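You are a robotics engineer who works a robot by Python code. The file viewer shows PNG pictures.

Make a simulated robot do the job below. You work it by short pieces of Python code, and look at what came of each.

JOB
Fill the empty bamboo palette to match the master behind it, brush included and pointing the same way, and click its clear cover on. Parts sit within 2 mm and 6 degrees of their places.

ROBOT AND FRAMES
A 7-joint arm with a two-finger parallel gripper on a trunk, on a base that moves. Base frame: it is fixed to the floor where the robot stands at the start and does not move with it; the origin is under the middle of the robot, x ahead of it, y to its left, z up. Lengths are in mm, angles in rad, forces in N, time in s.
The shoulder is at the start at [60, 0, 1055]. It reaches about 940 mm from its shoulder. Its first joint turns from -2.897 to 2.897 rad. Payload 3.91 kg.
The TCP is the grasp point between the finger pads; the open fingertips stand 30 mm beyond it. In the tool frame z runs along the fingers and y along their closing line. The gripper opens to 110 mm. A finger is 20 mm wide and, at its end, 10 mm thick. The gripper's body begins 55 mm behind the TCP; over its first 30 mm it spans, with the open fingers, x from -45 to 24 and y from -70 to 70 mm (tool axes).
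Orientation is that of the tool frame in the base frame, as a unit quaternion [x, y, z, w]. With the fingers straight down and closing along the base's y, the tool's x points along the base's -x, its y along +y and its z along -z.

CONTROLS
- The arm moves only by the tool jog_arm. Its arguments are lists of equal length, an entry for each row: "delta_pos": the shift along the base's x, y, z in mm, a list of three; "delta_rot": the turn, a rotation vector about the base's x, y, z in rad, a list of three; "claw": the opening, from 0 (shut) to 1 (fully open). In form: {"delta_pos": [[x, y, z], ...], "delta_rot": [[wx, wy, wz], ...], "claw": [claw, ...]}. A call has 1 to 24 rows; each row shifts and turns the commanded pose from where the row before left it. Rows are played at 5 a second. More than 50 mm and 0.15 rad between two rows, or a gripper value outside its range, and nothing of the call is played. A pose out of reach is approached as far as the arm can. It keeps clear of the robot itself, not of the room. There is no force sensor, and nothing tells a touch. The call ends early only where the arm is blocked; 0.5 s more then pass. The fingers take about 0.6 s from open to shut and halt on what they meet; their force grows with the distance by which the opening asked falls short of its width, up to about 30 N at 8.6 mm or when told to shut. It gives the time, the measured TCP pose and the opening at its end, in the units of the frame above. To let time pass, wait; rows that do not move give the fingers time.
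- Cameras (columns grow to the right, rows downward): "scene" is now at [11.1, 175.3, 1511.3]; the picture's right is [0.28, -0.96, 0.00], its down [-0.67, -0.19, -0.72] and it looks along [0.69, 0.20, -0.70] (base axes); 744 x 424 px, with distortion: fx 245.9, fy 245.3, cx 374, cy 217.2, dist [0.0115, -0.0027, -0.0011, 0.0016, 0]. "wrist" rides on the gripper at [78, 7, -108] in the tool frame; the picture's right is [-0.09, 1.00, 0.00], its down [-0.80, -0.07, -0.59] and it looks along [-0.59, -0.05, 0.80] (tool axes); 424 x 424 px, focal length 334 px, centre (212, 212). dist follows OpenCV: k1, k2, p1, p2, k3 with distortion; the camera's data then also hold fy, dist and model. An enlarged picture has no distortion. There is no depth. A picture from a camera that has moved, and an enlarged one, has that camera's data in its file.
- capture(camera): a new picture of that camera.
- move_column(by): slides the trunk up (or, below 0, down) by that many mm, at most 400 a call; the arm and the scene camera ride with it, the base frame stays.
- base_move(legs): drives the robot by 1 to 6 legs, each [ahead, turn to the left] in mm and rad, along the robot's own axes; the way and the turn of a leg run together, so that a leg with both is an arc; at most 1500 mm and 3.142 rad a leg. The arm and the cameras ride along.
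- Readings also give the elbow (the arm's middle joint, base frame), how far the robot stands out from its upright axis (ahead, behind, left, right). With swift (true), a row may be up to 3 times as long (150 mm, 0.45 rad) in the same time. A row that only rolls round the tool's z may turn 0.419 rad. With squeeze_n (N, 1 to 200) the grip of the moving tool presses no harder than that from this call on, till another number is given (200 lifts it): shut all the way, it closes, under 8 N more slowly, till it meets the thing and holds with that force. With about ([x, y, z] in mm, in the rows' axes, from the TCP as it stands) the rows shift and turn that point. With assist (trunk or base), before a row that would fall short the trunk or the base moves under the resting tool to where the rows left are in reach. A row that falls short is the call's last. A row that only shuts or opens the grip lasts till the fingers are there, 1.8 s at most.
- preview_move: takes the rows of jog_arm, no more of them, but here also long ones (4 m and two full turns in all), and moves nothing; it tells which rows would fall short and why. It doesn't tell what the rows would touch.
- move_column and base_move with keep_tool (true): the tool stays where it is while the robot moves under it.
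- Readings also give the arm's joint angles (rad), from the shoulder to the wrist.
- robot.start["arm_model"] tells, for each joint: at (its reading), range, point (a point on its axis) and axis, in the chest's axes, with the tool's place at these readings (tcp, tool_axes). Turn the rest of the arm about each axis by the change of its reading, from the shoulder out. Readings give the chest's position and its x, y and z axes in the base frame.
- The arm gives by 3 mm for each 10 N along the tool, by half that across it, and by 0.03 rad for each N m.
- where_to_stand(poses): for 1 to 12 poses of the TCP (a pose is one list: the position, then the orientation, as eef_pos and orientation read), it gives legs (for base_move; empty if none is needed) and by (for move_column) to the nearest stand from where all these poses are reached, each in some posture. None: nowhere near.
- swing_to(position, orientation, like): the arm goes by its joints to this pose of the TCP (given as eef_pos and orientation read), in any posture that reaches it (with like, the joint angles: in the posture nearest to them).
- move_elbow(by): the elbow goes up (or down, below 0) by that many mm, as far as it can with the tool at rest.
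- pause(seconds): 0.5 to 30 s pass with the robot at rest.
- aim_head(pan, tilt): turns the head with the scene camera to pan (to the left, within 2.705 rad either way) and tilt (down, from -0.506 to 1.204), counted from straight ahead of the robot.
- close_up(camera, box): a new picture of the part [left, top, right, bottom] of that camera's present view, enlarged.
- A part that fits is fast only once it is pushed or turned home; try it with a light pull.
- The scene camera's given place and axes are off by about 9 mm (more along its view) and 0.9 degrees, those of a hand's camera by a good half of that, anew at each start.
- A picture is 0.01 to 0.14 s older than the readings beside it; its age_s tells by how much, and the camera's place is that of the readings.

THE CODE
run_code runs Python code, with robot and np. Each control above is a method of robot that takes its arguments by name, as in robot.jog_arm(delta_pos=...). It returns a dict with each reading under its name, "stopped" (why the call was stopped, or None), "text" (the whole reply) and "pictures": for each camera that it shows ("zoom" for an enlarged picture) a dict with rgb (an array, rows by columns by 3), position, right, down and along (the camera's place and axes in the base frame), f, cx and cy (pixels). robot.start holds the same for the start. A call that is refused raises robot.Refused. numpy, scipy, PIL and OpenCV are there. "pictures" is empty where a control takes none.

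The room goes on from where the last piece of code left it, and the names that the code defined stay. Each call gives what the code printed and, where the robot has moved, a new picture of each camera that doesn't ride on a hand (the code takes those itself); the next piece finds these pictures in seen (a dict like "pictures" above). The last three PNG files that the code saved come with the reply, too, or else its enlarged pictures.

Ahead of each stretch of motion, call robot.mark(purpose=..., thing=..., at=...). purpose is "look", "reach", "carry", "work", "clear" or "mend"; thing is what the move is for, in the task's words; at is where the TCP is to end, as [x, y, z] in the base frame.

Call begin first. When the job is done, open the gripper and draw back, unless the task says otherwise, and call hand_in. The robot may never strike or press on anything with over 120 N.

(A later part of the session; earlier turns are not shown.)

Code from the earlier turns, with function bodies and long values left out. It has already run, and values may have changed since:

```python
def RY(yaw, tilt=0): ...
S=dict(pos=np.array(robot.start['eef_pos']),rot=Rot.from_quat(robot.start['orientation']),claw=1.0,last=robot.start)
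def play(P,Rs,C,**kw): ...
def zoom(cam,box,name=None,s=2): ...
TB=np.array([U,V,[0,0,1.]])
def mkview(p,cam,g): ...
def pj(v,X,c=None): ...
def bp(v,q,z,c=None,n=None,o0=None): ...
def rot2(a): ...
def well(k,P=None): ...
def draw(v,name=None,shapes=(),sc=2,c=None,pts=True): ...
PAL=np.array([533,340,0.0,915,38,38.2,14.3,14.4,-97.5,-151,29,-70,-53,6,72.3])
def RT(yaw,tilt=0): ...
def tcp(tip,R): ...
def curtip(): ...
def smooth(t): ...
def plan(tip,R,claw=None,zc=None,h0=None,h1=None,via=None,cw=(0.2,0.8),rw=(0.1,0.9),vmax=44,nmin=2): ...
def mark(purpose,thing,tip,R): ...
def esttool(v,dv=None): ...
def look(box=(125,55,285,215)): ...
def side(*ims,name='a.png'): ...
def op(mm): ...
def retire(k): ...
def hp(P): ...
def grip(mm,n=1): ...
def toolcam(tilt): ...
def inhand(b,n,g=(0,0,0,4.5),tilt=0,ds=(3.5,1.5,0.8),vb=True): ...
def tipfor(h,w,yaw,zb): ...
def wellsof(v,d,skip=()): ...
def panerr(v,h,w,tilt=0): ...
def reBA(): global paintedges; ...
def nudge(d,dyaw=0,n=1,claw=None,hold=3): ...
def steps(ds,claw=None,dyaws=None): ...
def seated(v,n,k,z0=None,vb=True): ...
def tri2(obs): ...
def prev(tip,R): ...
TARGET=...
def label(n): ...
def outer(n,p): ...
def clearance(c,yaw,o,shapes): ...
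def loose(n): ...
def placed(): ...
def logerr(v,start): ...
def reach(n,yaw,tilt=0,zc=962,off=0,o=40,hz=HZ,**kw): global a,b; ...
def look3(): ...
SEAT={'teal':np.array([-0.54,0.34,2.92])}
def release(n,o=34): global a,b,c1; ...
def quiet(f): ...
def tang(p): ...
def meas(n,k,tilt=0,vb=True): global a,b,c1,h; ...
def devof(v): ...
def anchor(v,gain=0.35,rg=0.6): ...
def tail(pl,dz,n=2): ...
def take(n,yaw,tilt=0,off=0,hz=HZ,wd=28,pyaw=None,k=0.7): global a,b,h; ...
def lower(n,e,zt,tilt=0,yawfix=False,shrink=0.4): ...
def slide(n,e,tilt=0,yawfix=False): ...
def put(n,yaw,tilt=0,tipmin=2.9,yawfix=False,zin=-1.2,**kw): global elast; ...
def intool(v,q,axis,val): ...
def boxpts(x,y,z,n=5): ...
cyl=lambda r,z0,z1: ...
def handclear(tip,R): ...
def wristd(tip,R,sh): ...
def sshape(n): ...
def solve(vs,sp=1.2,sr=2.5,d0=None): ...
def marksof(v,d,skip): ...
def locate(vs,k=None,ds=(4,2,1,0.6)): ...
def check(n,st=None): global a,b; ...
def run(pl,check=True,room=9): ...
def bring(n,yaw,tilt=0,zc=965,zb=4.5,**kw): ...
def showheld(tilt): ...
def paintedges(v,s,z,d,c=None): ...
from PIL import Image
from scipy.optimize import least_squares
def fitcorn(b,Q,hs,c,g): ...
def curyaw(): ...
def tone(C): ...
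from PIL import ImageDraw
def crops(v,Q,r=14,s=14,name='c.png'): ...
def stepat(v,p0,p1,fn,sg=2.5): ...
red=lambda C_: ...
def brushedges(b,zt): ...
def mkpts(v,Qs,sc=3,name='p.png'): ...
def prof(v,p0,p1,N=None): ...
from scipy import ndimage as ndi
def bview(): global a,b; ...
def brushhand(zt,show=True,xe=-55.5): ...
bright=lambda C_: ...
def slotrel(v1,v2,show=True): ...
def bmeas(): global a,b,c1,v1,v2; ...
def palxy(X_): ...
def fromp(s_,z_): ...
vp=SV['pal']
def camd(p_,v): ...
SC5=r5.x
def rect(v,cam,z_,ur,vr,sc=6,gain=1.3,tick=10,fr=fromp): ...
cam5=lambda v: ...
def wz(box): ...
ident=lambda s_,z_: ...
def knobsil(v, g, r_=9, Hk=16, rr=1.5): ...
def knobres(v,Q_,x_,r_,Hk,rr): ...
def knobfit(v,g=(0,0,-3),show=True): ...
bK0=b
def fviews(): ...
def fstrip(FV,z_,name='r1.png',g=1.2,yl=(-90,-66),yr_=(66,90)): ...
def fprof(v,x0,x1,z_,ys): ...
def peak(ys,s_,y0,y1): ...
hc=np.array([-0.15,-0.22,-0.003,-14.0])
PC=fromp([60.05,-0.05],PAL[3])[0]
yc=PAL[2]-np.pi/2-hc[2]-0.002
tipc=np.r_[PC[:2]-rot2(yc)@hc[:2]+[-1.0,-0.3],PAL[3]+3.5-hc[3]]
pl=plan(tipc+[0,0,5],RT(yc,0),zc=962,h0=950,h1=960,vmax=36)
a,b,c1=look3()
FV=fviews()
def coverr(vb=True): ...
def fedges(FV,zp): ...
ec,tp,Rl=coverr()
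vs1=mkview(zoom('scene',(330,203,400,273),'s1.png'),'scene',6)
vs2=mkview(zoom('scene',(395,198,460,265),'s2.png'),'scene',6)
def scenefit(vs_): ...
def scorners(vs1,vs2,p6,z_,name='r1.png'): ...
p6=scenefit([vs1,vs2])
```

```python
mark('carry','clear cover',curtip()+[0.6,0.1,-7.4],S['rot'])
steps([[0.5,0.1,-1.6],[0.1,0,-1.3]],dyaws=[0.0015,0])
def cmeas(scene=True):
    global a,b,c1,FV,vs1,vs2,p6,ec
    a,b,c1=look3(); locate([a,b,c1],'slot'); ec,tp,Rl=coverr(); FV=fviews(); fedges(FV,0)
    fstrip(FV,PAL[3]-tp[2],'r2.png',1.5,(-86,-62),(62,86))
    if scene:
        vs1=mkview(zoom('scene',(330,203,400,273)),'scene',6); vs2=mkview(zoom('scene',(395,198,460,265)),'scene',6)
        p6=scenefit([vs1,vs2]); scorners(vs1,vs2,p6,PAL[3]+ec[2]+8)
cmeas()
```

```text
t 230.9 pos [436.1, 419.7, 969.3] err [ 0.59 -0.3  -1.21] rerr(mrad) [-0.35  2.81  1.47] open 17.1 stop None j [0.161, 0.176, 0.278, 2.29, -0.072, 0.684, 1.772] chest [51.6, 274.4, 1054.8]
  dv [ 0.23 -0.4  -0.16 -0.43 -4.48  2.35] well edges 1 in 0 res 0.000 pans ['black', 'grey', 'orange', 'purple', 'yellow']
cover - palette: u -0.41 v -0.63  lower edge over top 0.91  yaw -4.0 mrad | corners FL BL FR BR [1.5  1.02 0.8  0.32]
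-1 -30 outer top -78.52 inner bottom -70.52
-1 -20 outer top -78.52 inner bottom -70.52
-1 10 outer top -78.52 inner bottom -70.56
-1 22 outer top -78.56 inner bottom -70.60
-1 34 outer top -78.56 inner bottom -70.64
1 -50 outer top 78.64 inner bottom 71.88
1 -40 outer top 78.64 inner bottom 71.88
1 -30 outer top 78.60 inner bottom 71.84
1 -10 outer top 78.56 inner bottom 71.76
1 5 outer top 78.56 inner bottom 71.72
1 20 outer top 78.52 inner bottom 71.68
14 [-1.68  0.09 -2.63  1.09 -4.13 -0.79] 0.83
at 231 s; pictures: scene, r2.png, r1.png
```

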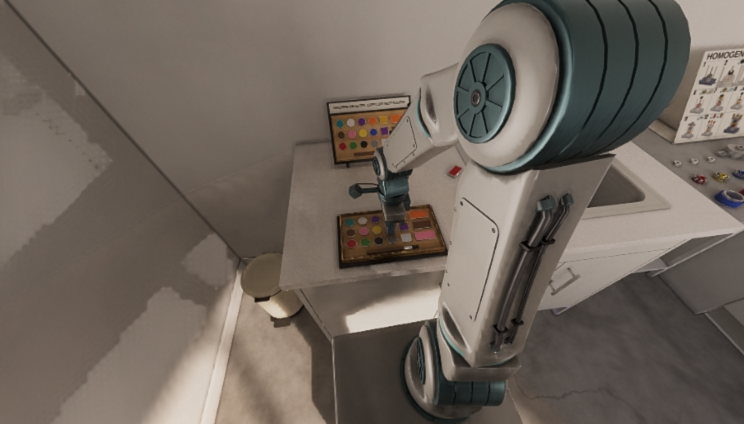

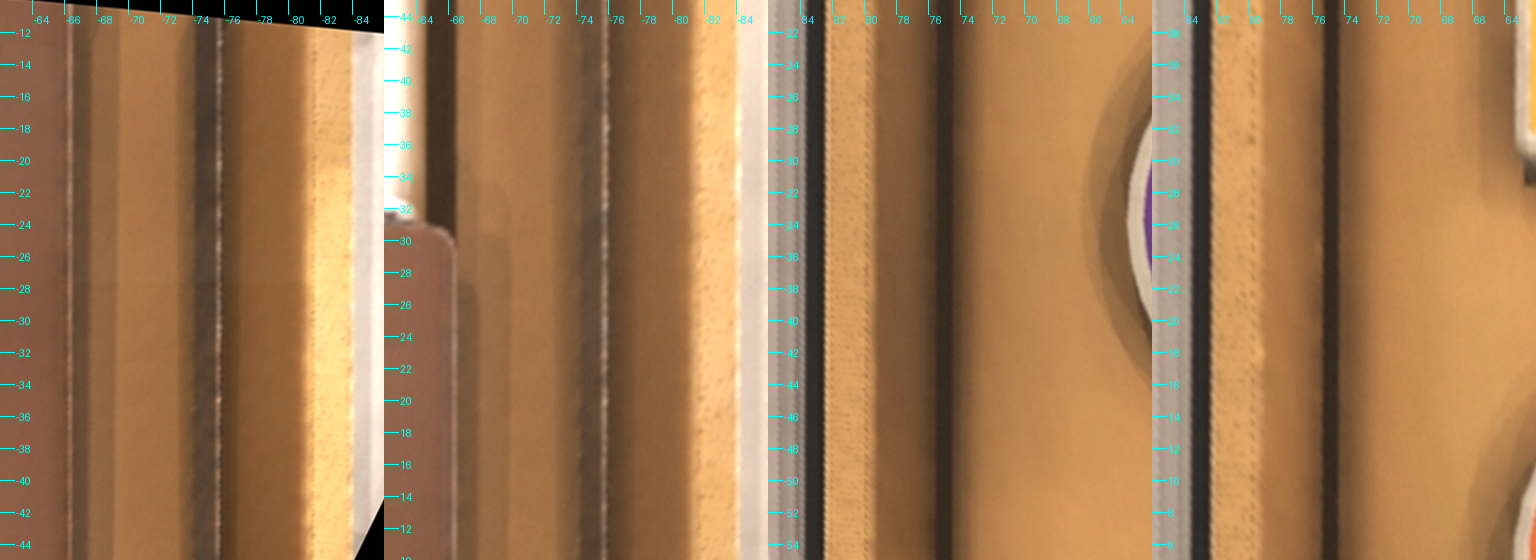

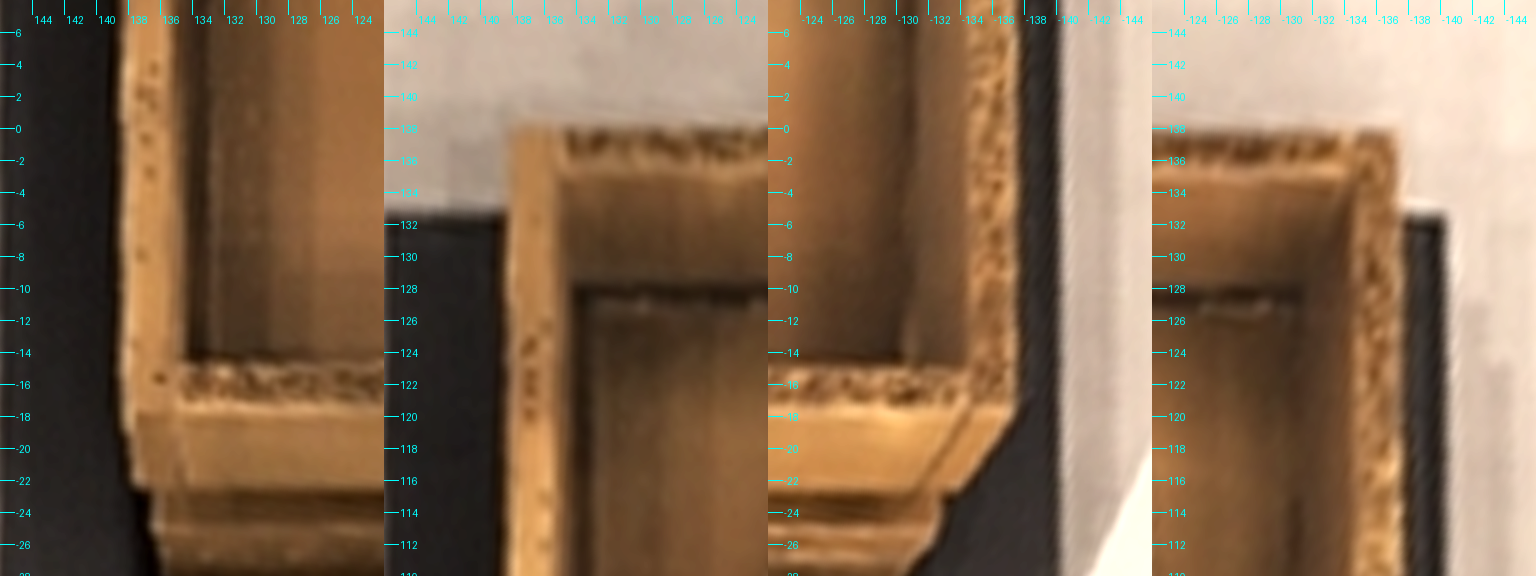

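```python
steps([[0.15,-0.2,-1.6],[0,0,-1.9]])
cmeas()
```

```text
t 231.8 pos [438.3, 420.1, 967.5] err [2.59 0.25 0.49] rerr(mrad) [-0.35  2.81  3.05] open 17.1 stop None j [0.159, 0.185, 0.276, 2.29, -0.077, 0.675, 1.775] chest [51.3, 274.3, 1054.9]
  dv [-1.6  -1.98 -0.07 -0.11 -6.95  0.97] well edges 1 in 0 res 0.000 pans ['black', 'grey', 'orange', 'purple', 'yellow']
cover - palette: u 0.16 v -0.82  lower edge over top -2.30  yaw -4.4 mrad | corners FL BL FR BR [-1.57 -2.21 -2.4  -3.04]
-1 -30 outer top -78.88 inner bottom -72.64
-1 -20 outer top -78.92 inner bottom -72.72
-1 10 outer top -79.04 inner bottom -72.96
-1 22 outer top -79.08 inner bottom -73.00
-1 34 outer top -79.12 inner bottom -73.00
1 -50 outer top 78.68 inner bottom 71.92
1 -40 outer top 78.64 inner bottom 71.88
1 -30 outer top 78.64 inner bottom 71.84
1 -10 outer top 78.60 inner bottom 71.80
1 5 outer top 78.56 inner bottom 71.80
1 20 outer top 78.56 inner bottom 71.76
14 [-1.48 -0.03 -2.45  1.25 -3.83 -0.62] 0.88
at 232 s; pictures: scene, r2.png, r1.png
```

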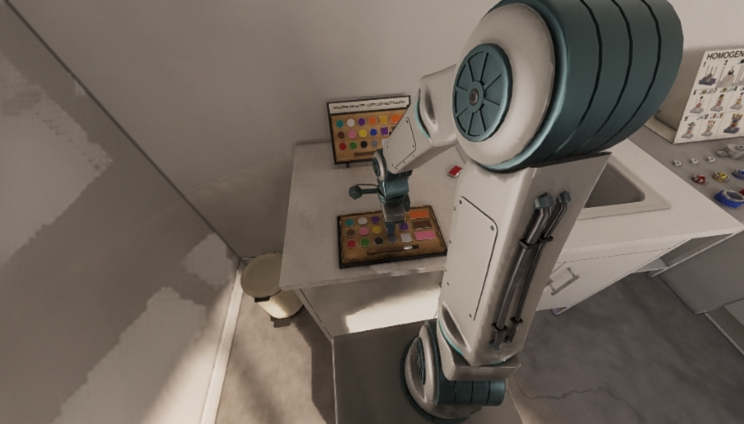

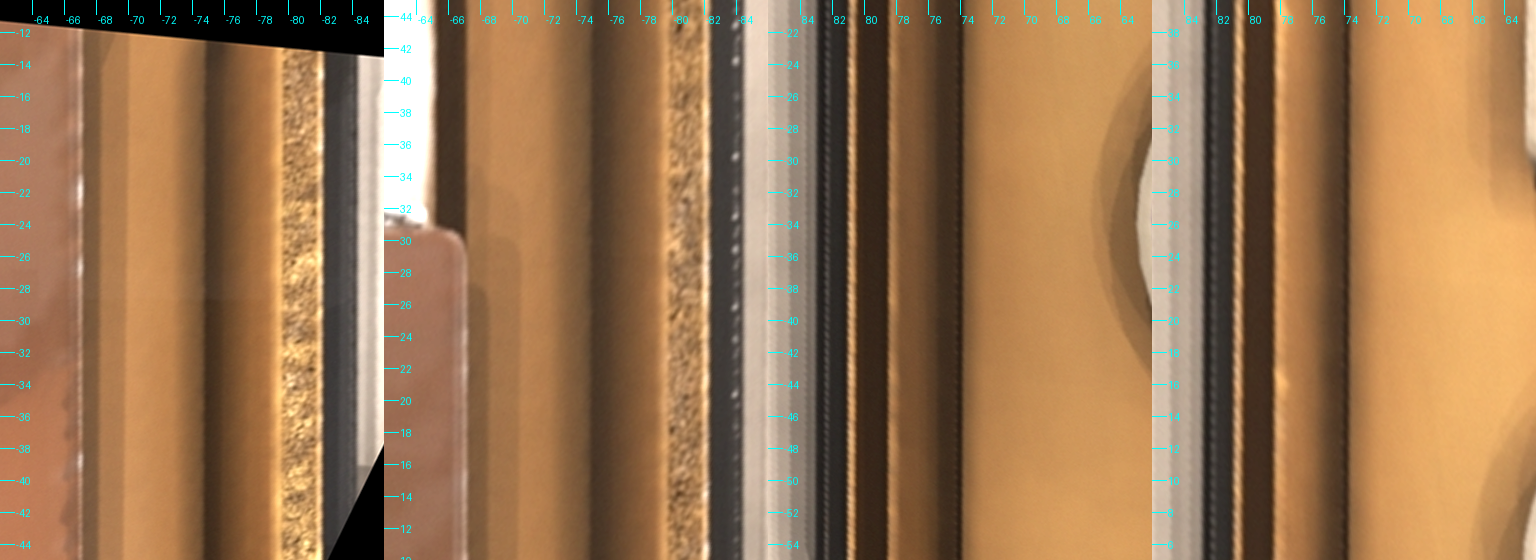

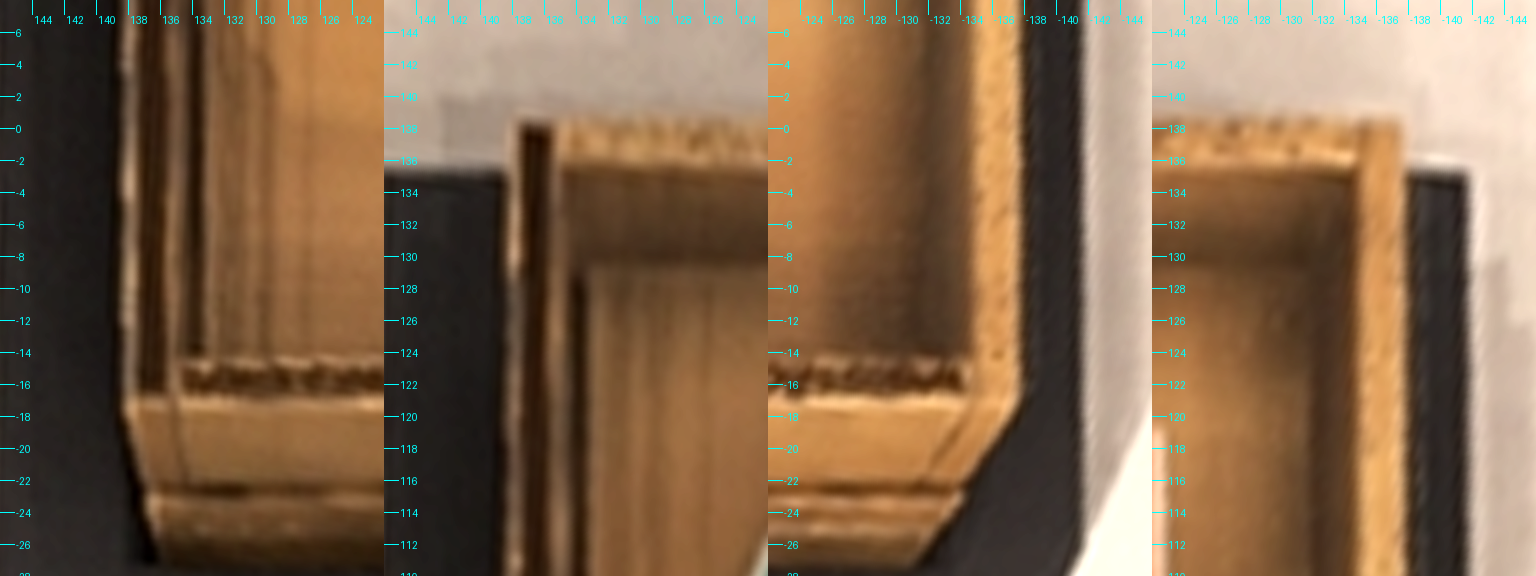

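```python
z_in=curtip()[2]
mark('work','clear cover',curtip()+[0,0,-2.0],S['rot'])
steps([[-0.2,0,-1.8],[0,0,-1.8],[0,0,-1.8],[0,0,-1.7],[0,0,-1.4],[0,0,0]])
cmeas(); print(S['last']['opening'],curtip())
```

```text
t 233.0 pos [436.7, 419.6, 965.6] err [ 1.18 -0.2   7.09] rerr(mrad) [ 0.35 -2.81 -1.34] open 17.1 stop None j [0.154, 0.188, 0.274, 2.293, -0.082, 0.67, 1.782] chest [51.0, 274.0, 1055.1]
  dv [-0.51 -1.26 -0.06 -0.03 -5.35  1.56] well edges 1 in 0 res 0.000 pans ['black', 'gold_s', 'grey', 'orange', 'purple', 'yellow']
cover - palette: u -0.21 v -1.13  lower edge over top -3.49  yaw -4.6 mrad | corners FL BL FR BR [-3.13 -3.47 -3.52 -3.85]
-1 -30 outer top -79.00 inner bottom -73.00
-1 -20 outer top -79.04 inner bottom -73.00
-1 10 outer top -79.12 inner bottom -73.00
-1 22 outer top -78.52 inner bottom -73.00
-1 34 outer top -79.16 inner bottom -73.00
1 -50 outer top 78.64 inner bottom 72.76
1 -40 outer top 78.60 inner bottom 72.76
1 -30 outer top 78.60 inner bottom 73.00
1 -10 outer top 78.56 inner bottom 73.00
1 5 outer top 78.52 inner bottom 73.00
1 20 outer top 78.48 inner bottom 73.00
14 [-1.58 -0.37 -2.29  1.3  -3.83 -0.71] 0.88
17.1 [532.29 287.36 928.51]
at 233 s; pictures: scene, r2.png, r1.png
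```

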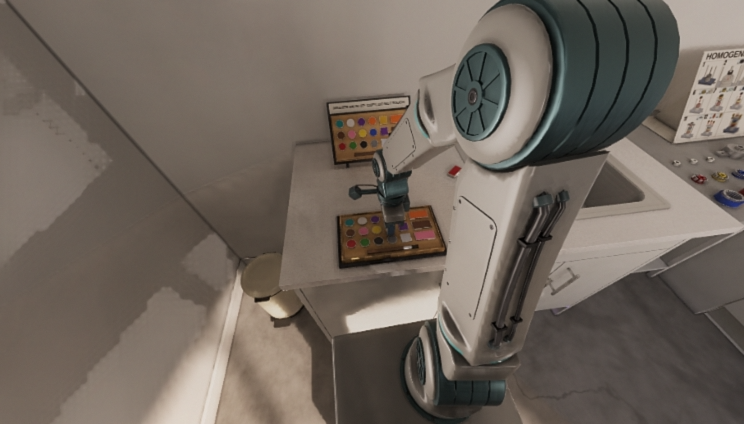

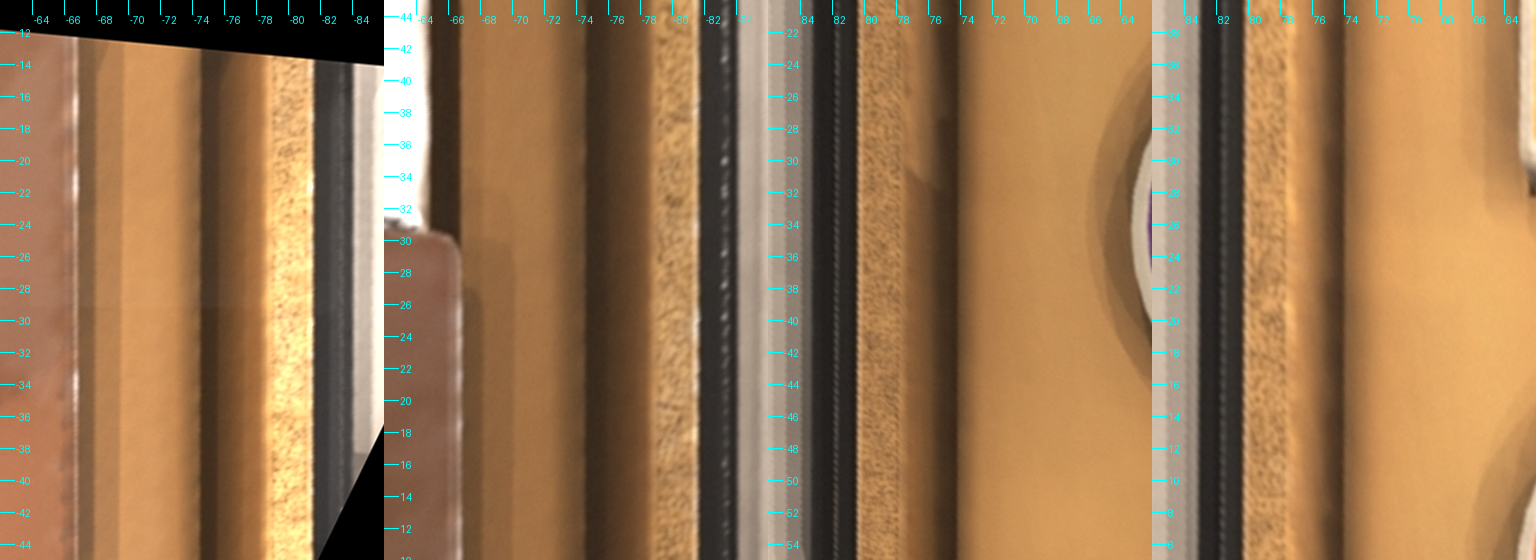

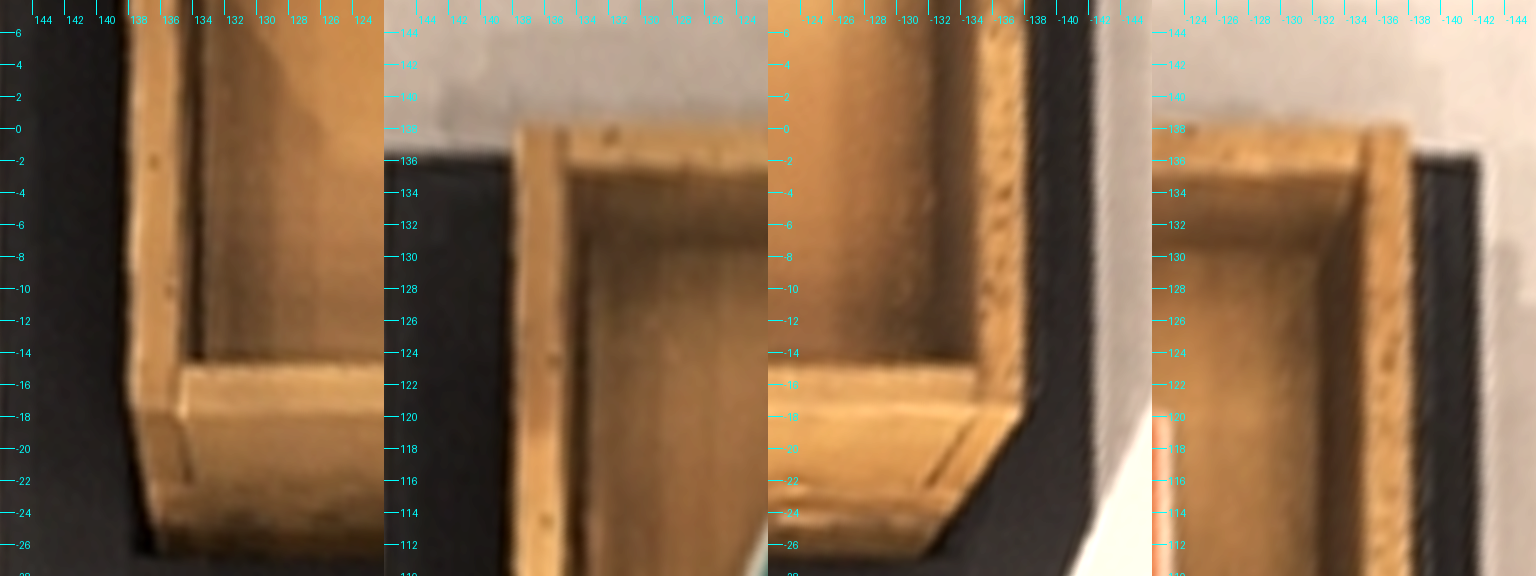

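```python
vs1p,vs2p,p6p=vs1,vs2,p6
mark('work','clear cover',curtip()+[0,0,11.8],S['rot'])
steps([[0,0,3.8],[0,0,3.4]])
p_=S['pos'].copy(); q_=S['rot']
play([p_+[0,0,0.5],p_+[0,0,1.8],p_+[0,0,3.2],p_+[0,0,4.6]],[q_]*4,[S['claw']]*4,squeeze_n=3)
a,b,c1=look3(); locate([a,b,c1],'slot'); ec,tp,Rl=coverr(); print('tip over palette top',tp[2]-PAL[3],'cmd',curtip()[2]-PAL[3])
vs1=mkview(zoom('scene',(330,203,400,273)),'scene',6); vs2=mkview(zoom('scene',(395,198,460,265)),'scene',6)
p6=scenefit([vs1,vs2]); scorners(vs1,vs2,p6,PAL[3]+4.5)
bk=wz((140,90,260,210)); side(draw(bK0),draw(bk))
```

```text
t 233.6 pos [436.7, 419.8, 965.6] err [ 1.18  0.   -0.11] rerr(mrad) [-0.    0.   -1.34] open 17.1 stop None j [0.154, 0.185, 0.274, 2.293, -0.079, 0.67, 1.78] chest [53.5, 274.2, 1054.4]
t 234.7 pos [436.7, 420.8, 969.5] err [ 1.18  1.   -0.81] rerr(mrad) [-0.    0.    1.47] open 17.7 stop None j [0.154, 0.18, 0.274, 2.29, -0.077, 0.681, 1.78] chest [53.7, 274.6, 1054.7]
  dv [-3.13 -1.89  3.45  0.41  0.23 11.57] well edges 1 in 0 res 0.000 pans ['black', 'gold_s', 'grey', 'orange', 'purple', 'yellow']
cover - palette: u 0.10 v -1.13  lower edge over top -3.13  yaw -6.8 mrad | corners FL BL FR BR [-3.82 -2.64 -3.62 -2.44]
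tip over palette top 10.872766079868029 cmd 14.400000000000091
14 [-11.99  -0.99 -10.9    0.88 -21.03  -0.82] 1.01
at 235 s; pictures: scene, r1.png, a.png
```

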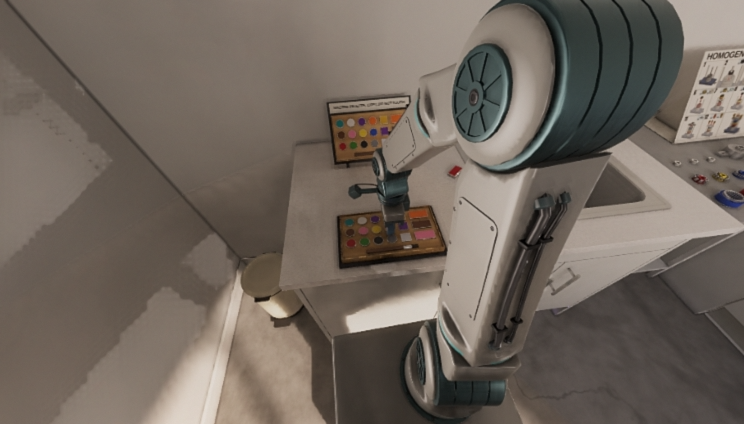

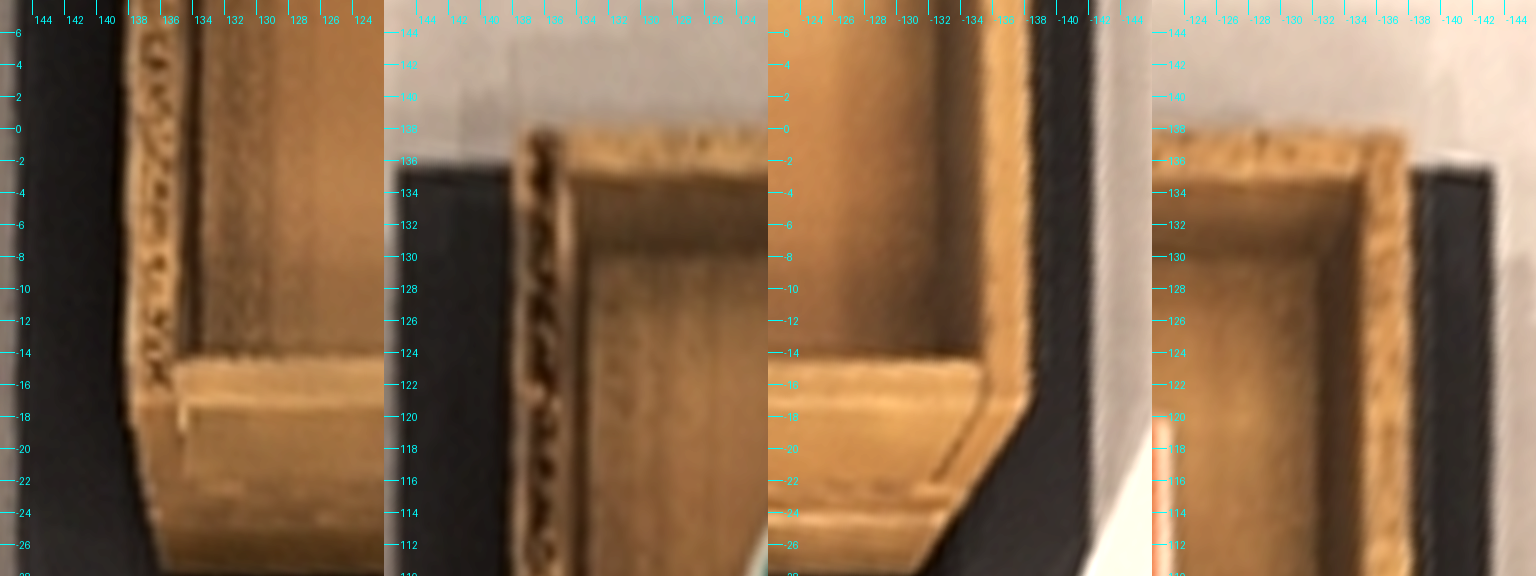

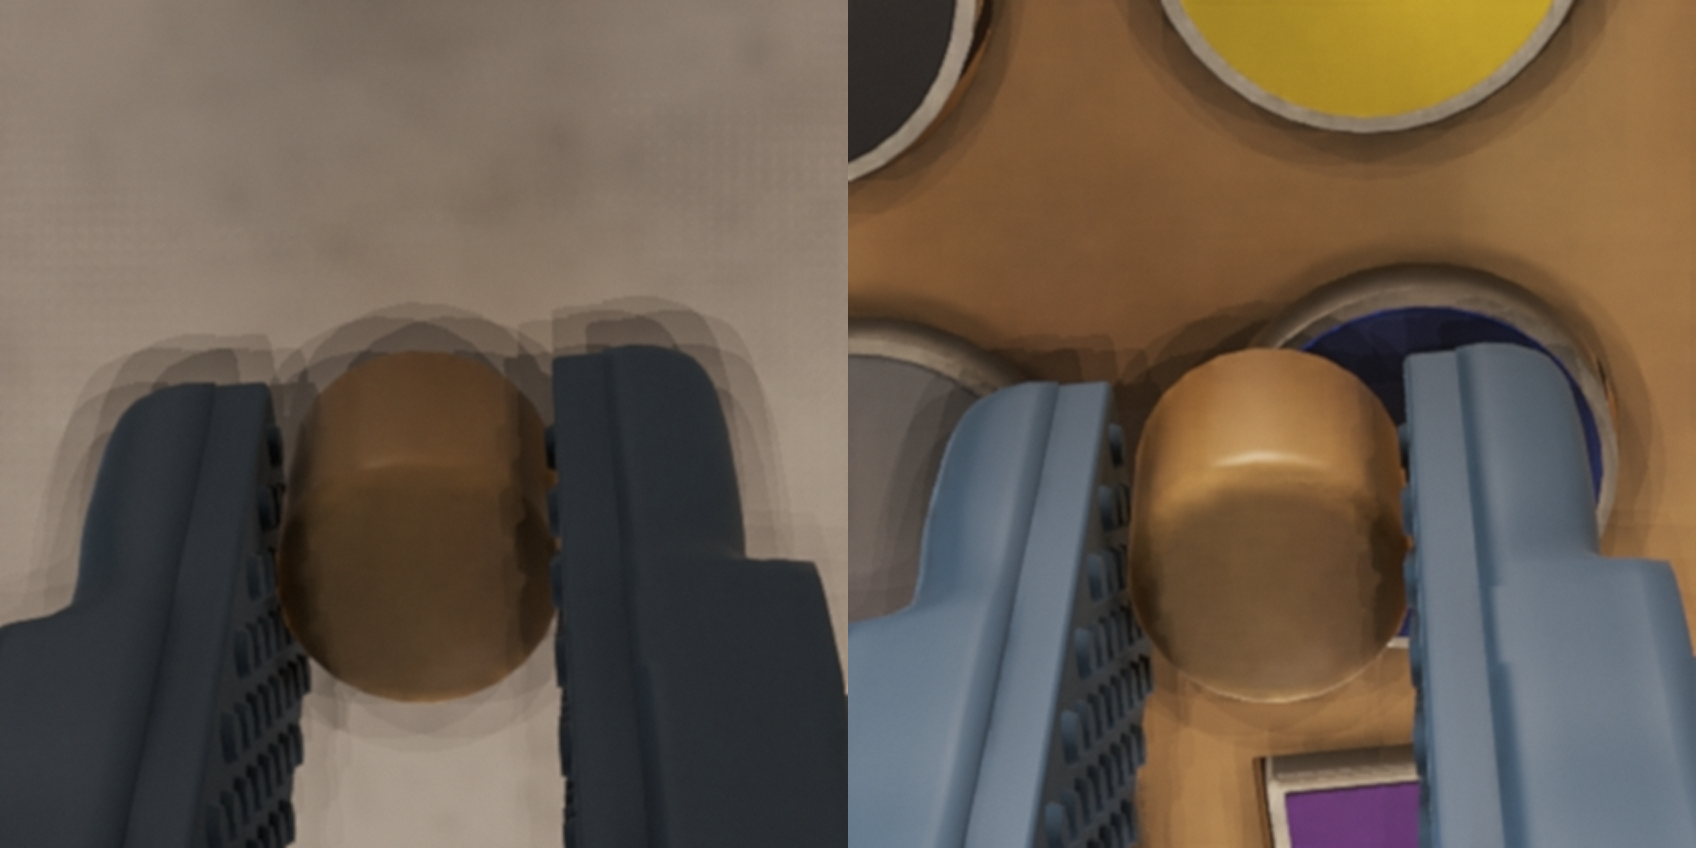

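```python
mark('work','clear cover',curtip()+[0,0,-4.8],S['rot'])
steps([[0,0,-2.4],[0,0,-1.8],[0,0,-0.9]])
a,b,c1=look3(); locate([a,b,c1],'slot'); ec,tp,Rl=coverr(); print('tip over palette top',tp[2]-PAL[3],'cmd',curtip()[2]-PAL[3])
vs1=mkview(zoom('scene',(330,203,400,273),'s1.png'),'scene',6); vs2=mkview(zoom('scene',(395,198,460,265),'s2.png'),'scene',6)
p6=scenefit([vs1,vs2]); scorners(vs1,vs2,p6,PAL[3]+4.5)
```

```text
t 235.4 pos [437.4, 420.3, 966.7] err [1.88 0.5  1.49] rerr(mrad) [-0.    0.    1.47] open 17.6 stop None j [0.152, 0.185, 0.272, 2.292, -0.077, 0.674, 1.78] chest [53.1, 274.5, 1054.9]
  dv [-0.22 -1.03  0.57 -0.25 -5.98  1.06] well edges 1 in 0 res 0.000 pans ['black', 'gold_s', 'grey', 'orange', 'purple', 'yellow']
cover - palette: u -0.19 v -1.08  lower edge over top -2.75  yaw -3.9 mrad | corners FL BL FR BR [-2.28 -2.82 -2.67 -3.22]
tip over palette top 11.252270461628996 cmd 9.300000000000182
14 [-1.73 -1.27 -2.27  0.94 -3.84 -0.83] 0.8
at 235 s; pictures: scene, s1.png, s2.png, r1.png
```

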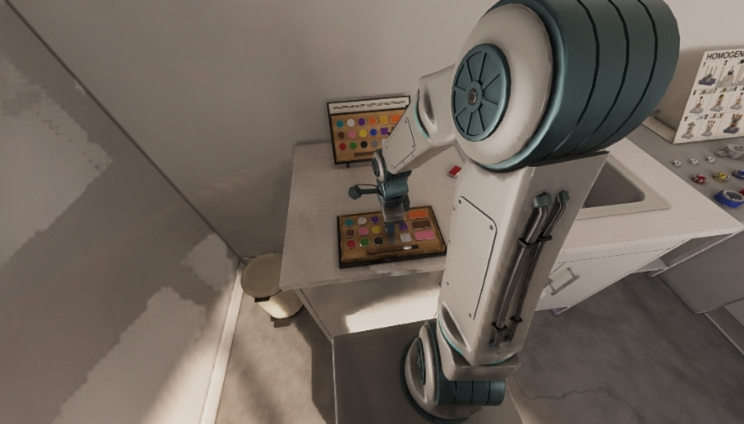

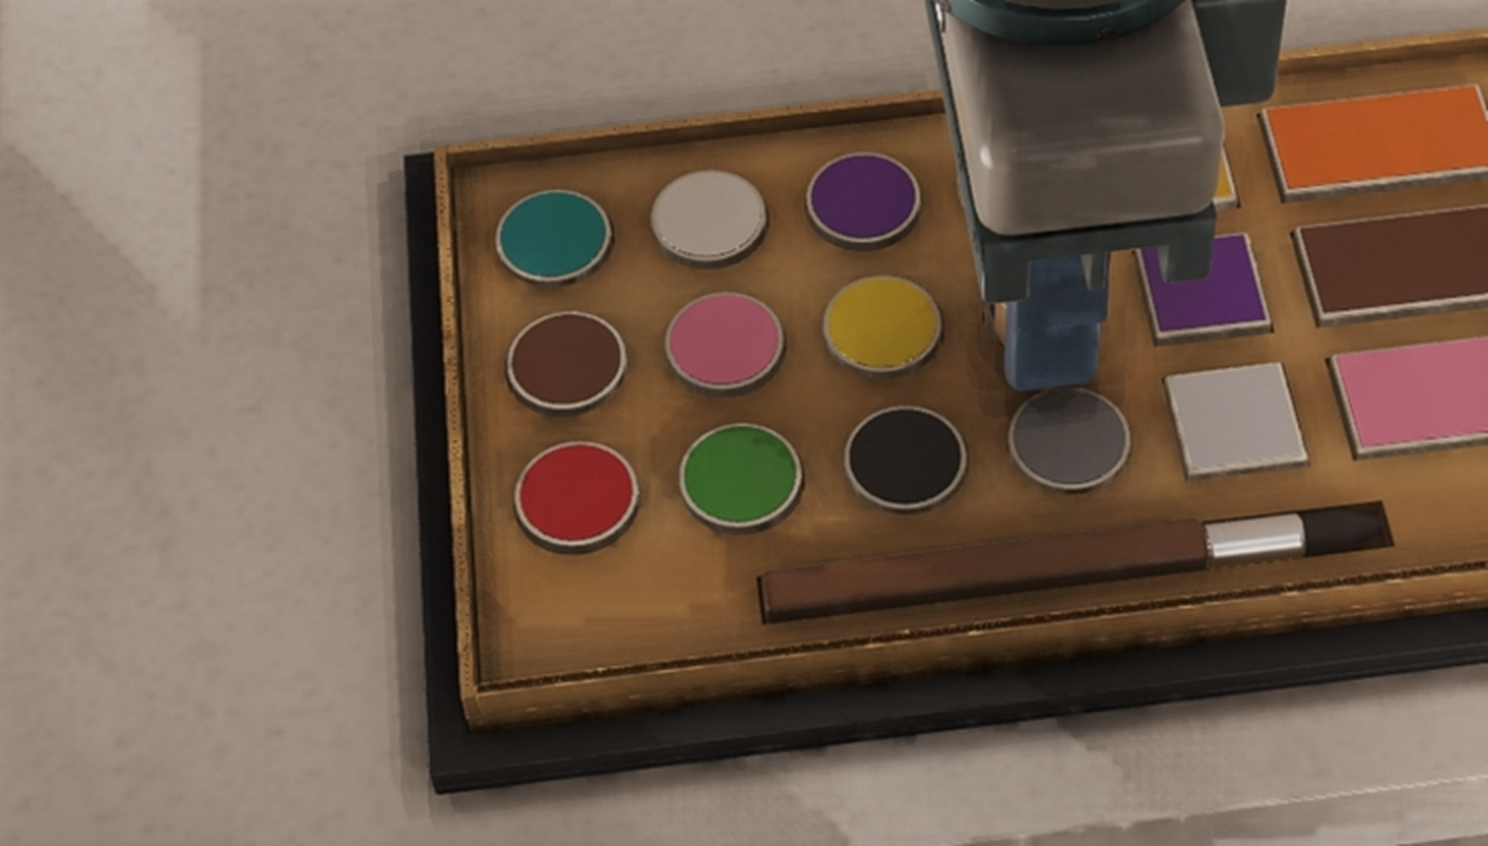

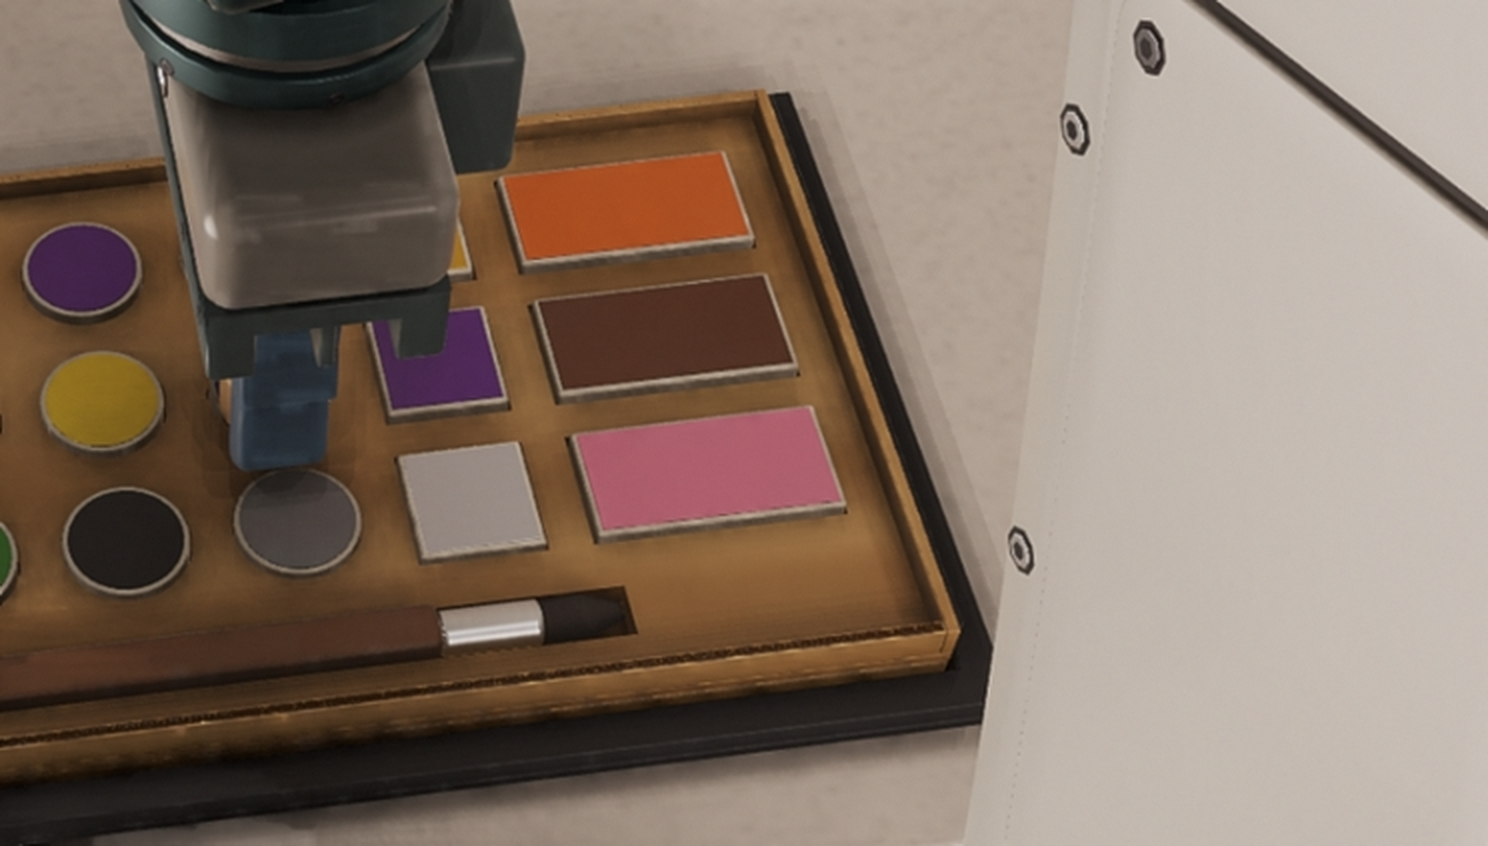

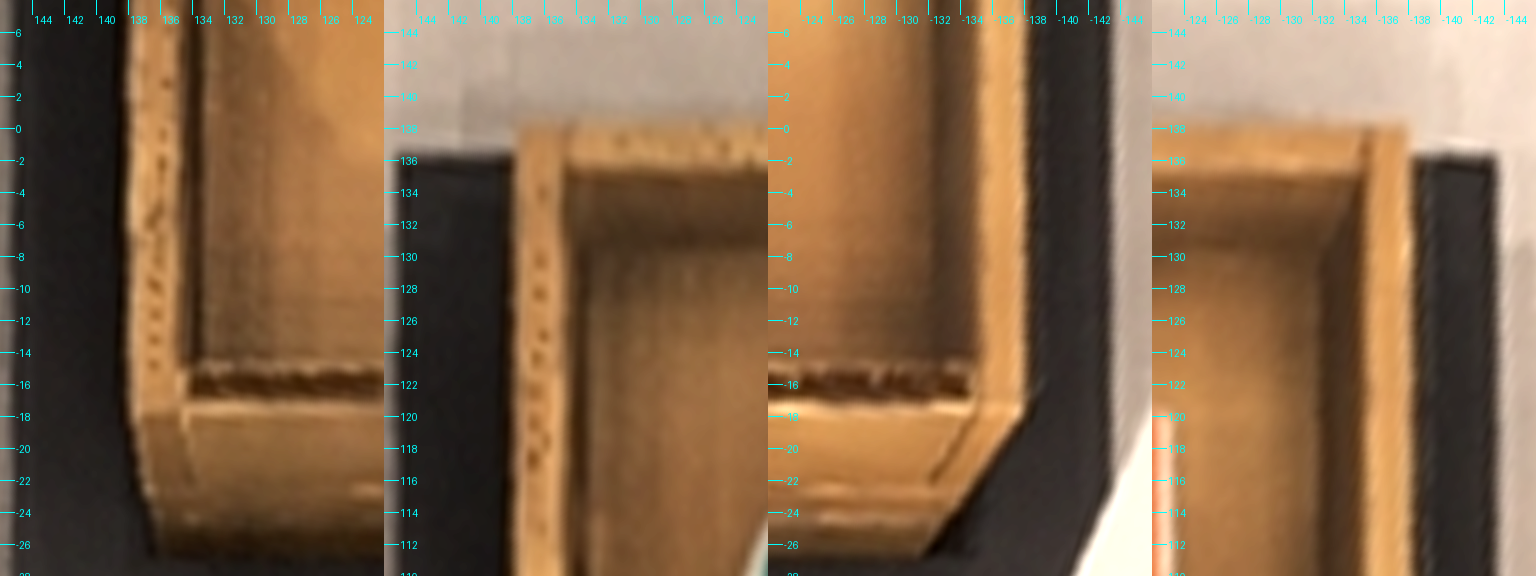

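```python
tipe=np.array([505.,110.,1040.])
mark('clear','clear cover',tipe,S['rot'])
p_=S['pos'].copy(); q_=S['rot']
play([p_],[q_],[op(40)],squeeze_n=200)
pl=plan(tipe,q_,1.0,via=[curtip()+[0,0,45]],cw=(0.2,0.8))
print(np.round([TB@p_ for p_ in pl[0]],0)[:,:3].tolist())
run(pl)
vf=mkview(zoom('scene',(328,200,456,273),'f_pal.png'),'scene',7); vf2=mkview(zoom('scene',(270,88,500,275),'f_all.png'),'scene',7)
print(S['last']['opening'])
```

```text
t 236.0 pos [438.3, 421.4, 966.4] err [2.78 1.6  1.19] rerr(mrad) [ 2.81  0.35 -1.34] open 39.7 stop None j [0.155, 0.187, 0.272, 2.293, -0.077, 0.668, 1.777] chest [53.3, 274.6, 1054.8]
[[530.0, 274.0, 973.0], [526.0, 248.0, 988.0], [521.0, 216.0, 1007.0], [516.0, 181.0, 1028.0], [511.0, 149.0, 1047.0], [507.0, 124.0, 1062.0], [505.0, 110.0, 1070.0]]
t 238.0 pos [458.0, 241.2, 1070.9] err [ 1.12 -0.43  0.9 ] rerr(mrad) [2.81 0.35 0.24] open 109.8 stop None j [0.459, 0.003, 0.038, 2.147, 0.003, 0.993, 1.18] chest [53.5, 274.5, 1054.8]
109.8
at 238 s; pictures: scene, f_pal.png, f_all.png
```

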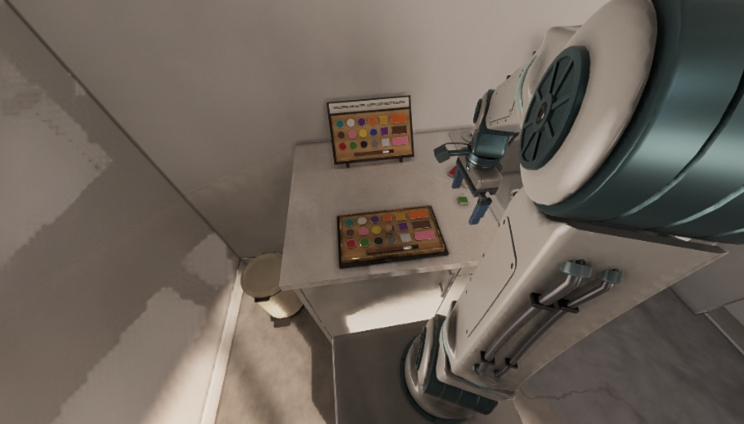

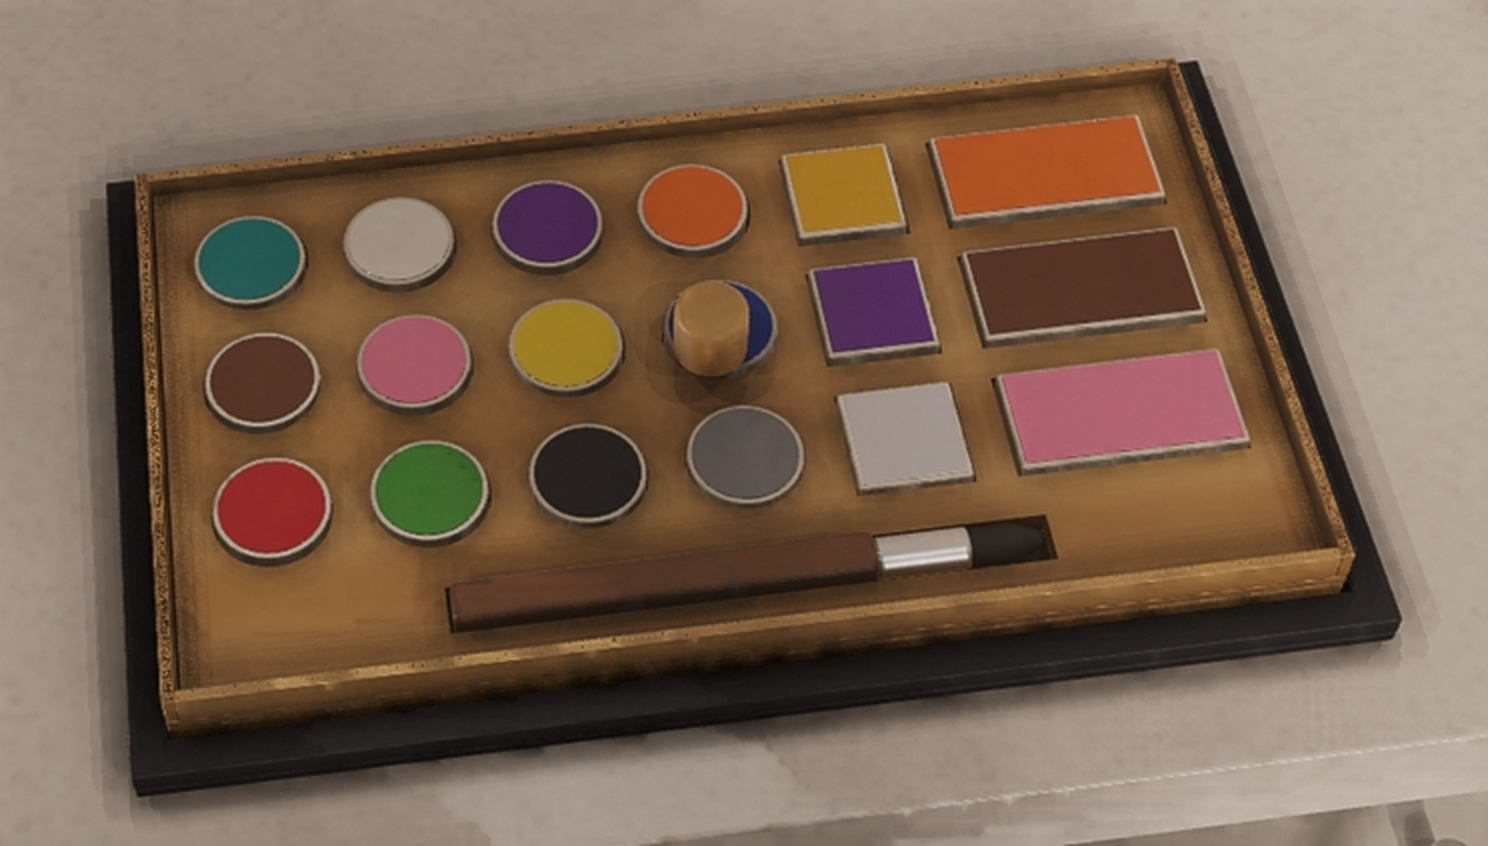

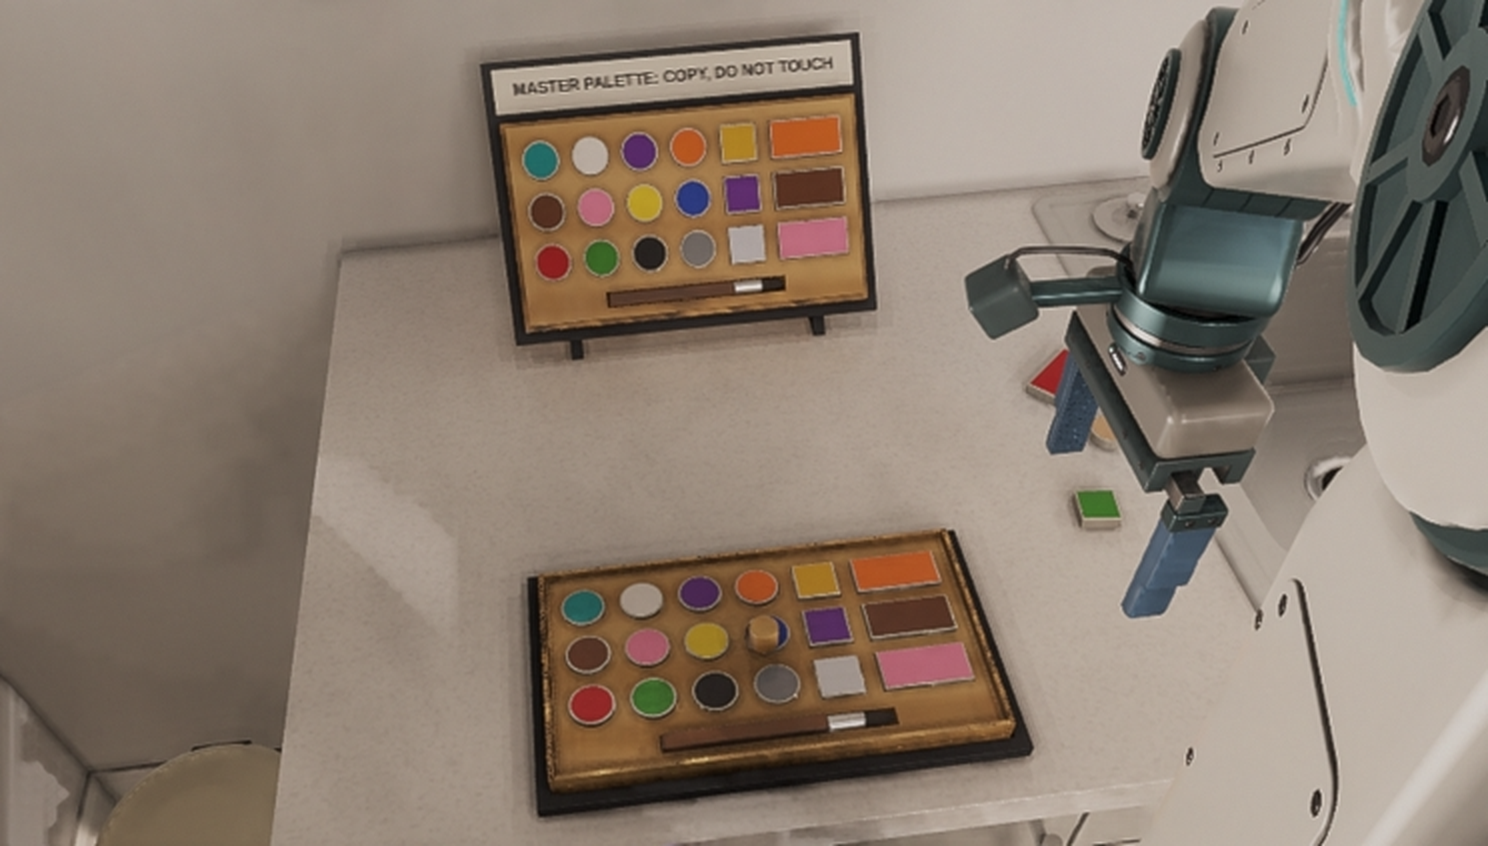

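```python
vs1=mkview(zoom('scene',(330,203,400,273)),'scene',7); vs2=mkview(zoom('scene',(395,198,460,265)),'scene',7)
p7=scenefit([vs1,vs2]); scorners(vs1,vs2,p7,PAL[3]+4.5)
im=rect(vf,camd(p7,vf),PAL[3]+3,(-40,150),(-155,155),5); d=ImageDraw.Draw(im)
for nm,k_ in TARGET.items():
    w_=well(k_); s_=palxy(np.array(w_[:2]))[0]; X0,Y0=(155-s_[1])*5,(150-s_[0])*5; bx=[X0-w_[4]*5,Y0-w_[3]*5,X0+w_[4]*5,Y0+w_[3]*5]
    (d.ellipse if w_[5] else d.rectangle)(bx,outline=(0,255,255))
d.rectangle([(155-70)*5,(150-5.5)*5,(155+70)*5,(150+5.5)*5],outline=(0,255,255)); im.save('r2.png')
print({k_:np.round(v_,1).tolist() for k_,v_ in SEAT.items() if v_ is not None})
```

```text
14 [-1.71 -1.15 -2.16  0.98 -3.71 -0.88] 0.72
{'teal': [-0.5, 0.3, 2.9], 'purple': [0.2, -0.5, 3.4], 'brown': [-0.1, -0.6, 3.1], 'blue': [0.2, 0.2, 3.3], 'grey': [-0.8, -0.2, 3.8], 'black': [-0.4, 0.2, 3.2], 'white': [0.4, 0.3, 3.0], 'green': [-0.3, 0.1, 3.7], 'red': [0.2, -0.1, 3.2], 'orange': [0.2, 0.6, 3.5], 'pink': [0.2, -0.6, 3.1], 'yellow': [-0.1, 0.2, 3.1], 'brown_r': [0.4, 0.4, 3.1], 'orange_r': [0.4, -0.1, 3.1], 'pink_r': [-0.2, -0.1, 3.6], 'gold_s': [0.4, 0.1, 3.2], 'silver_s': [-0.5, 0.5, 3.0], 'purple_s': [0.2, -0.0, 3.6]}
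at 238 s; pictures: r1.png, r2.png
```

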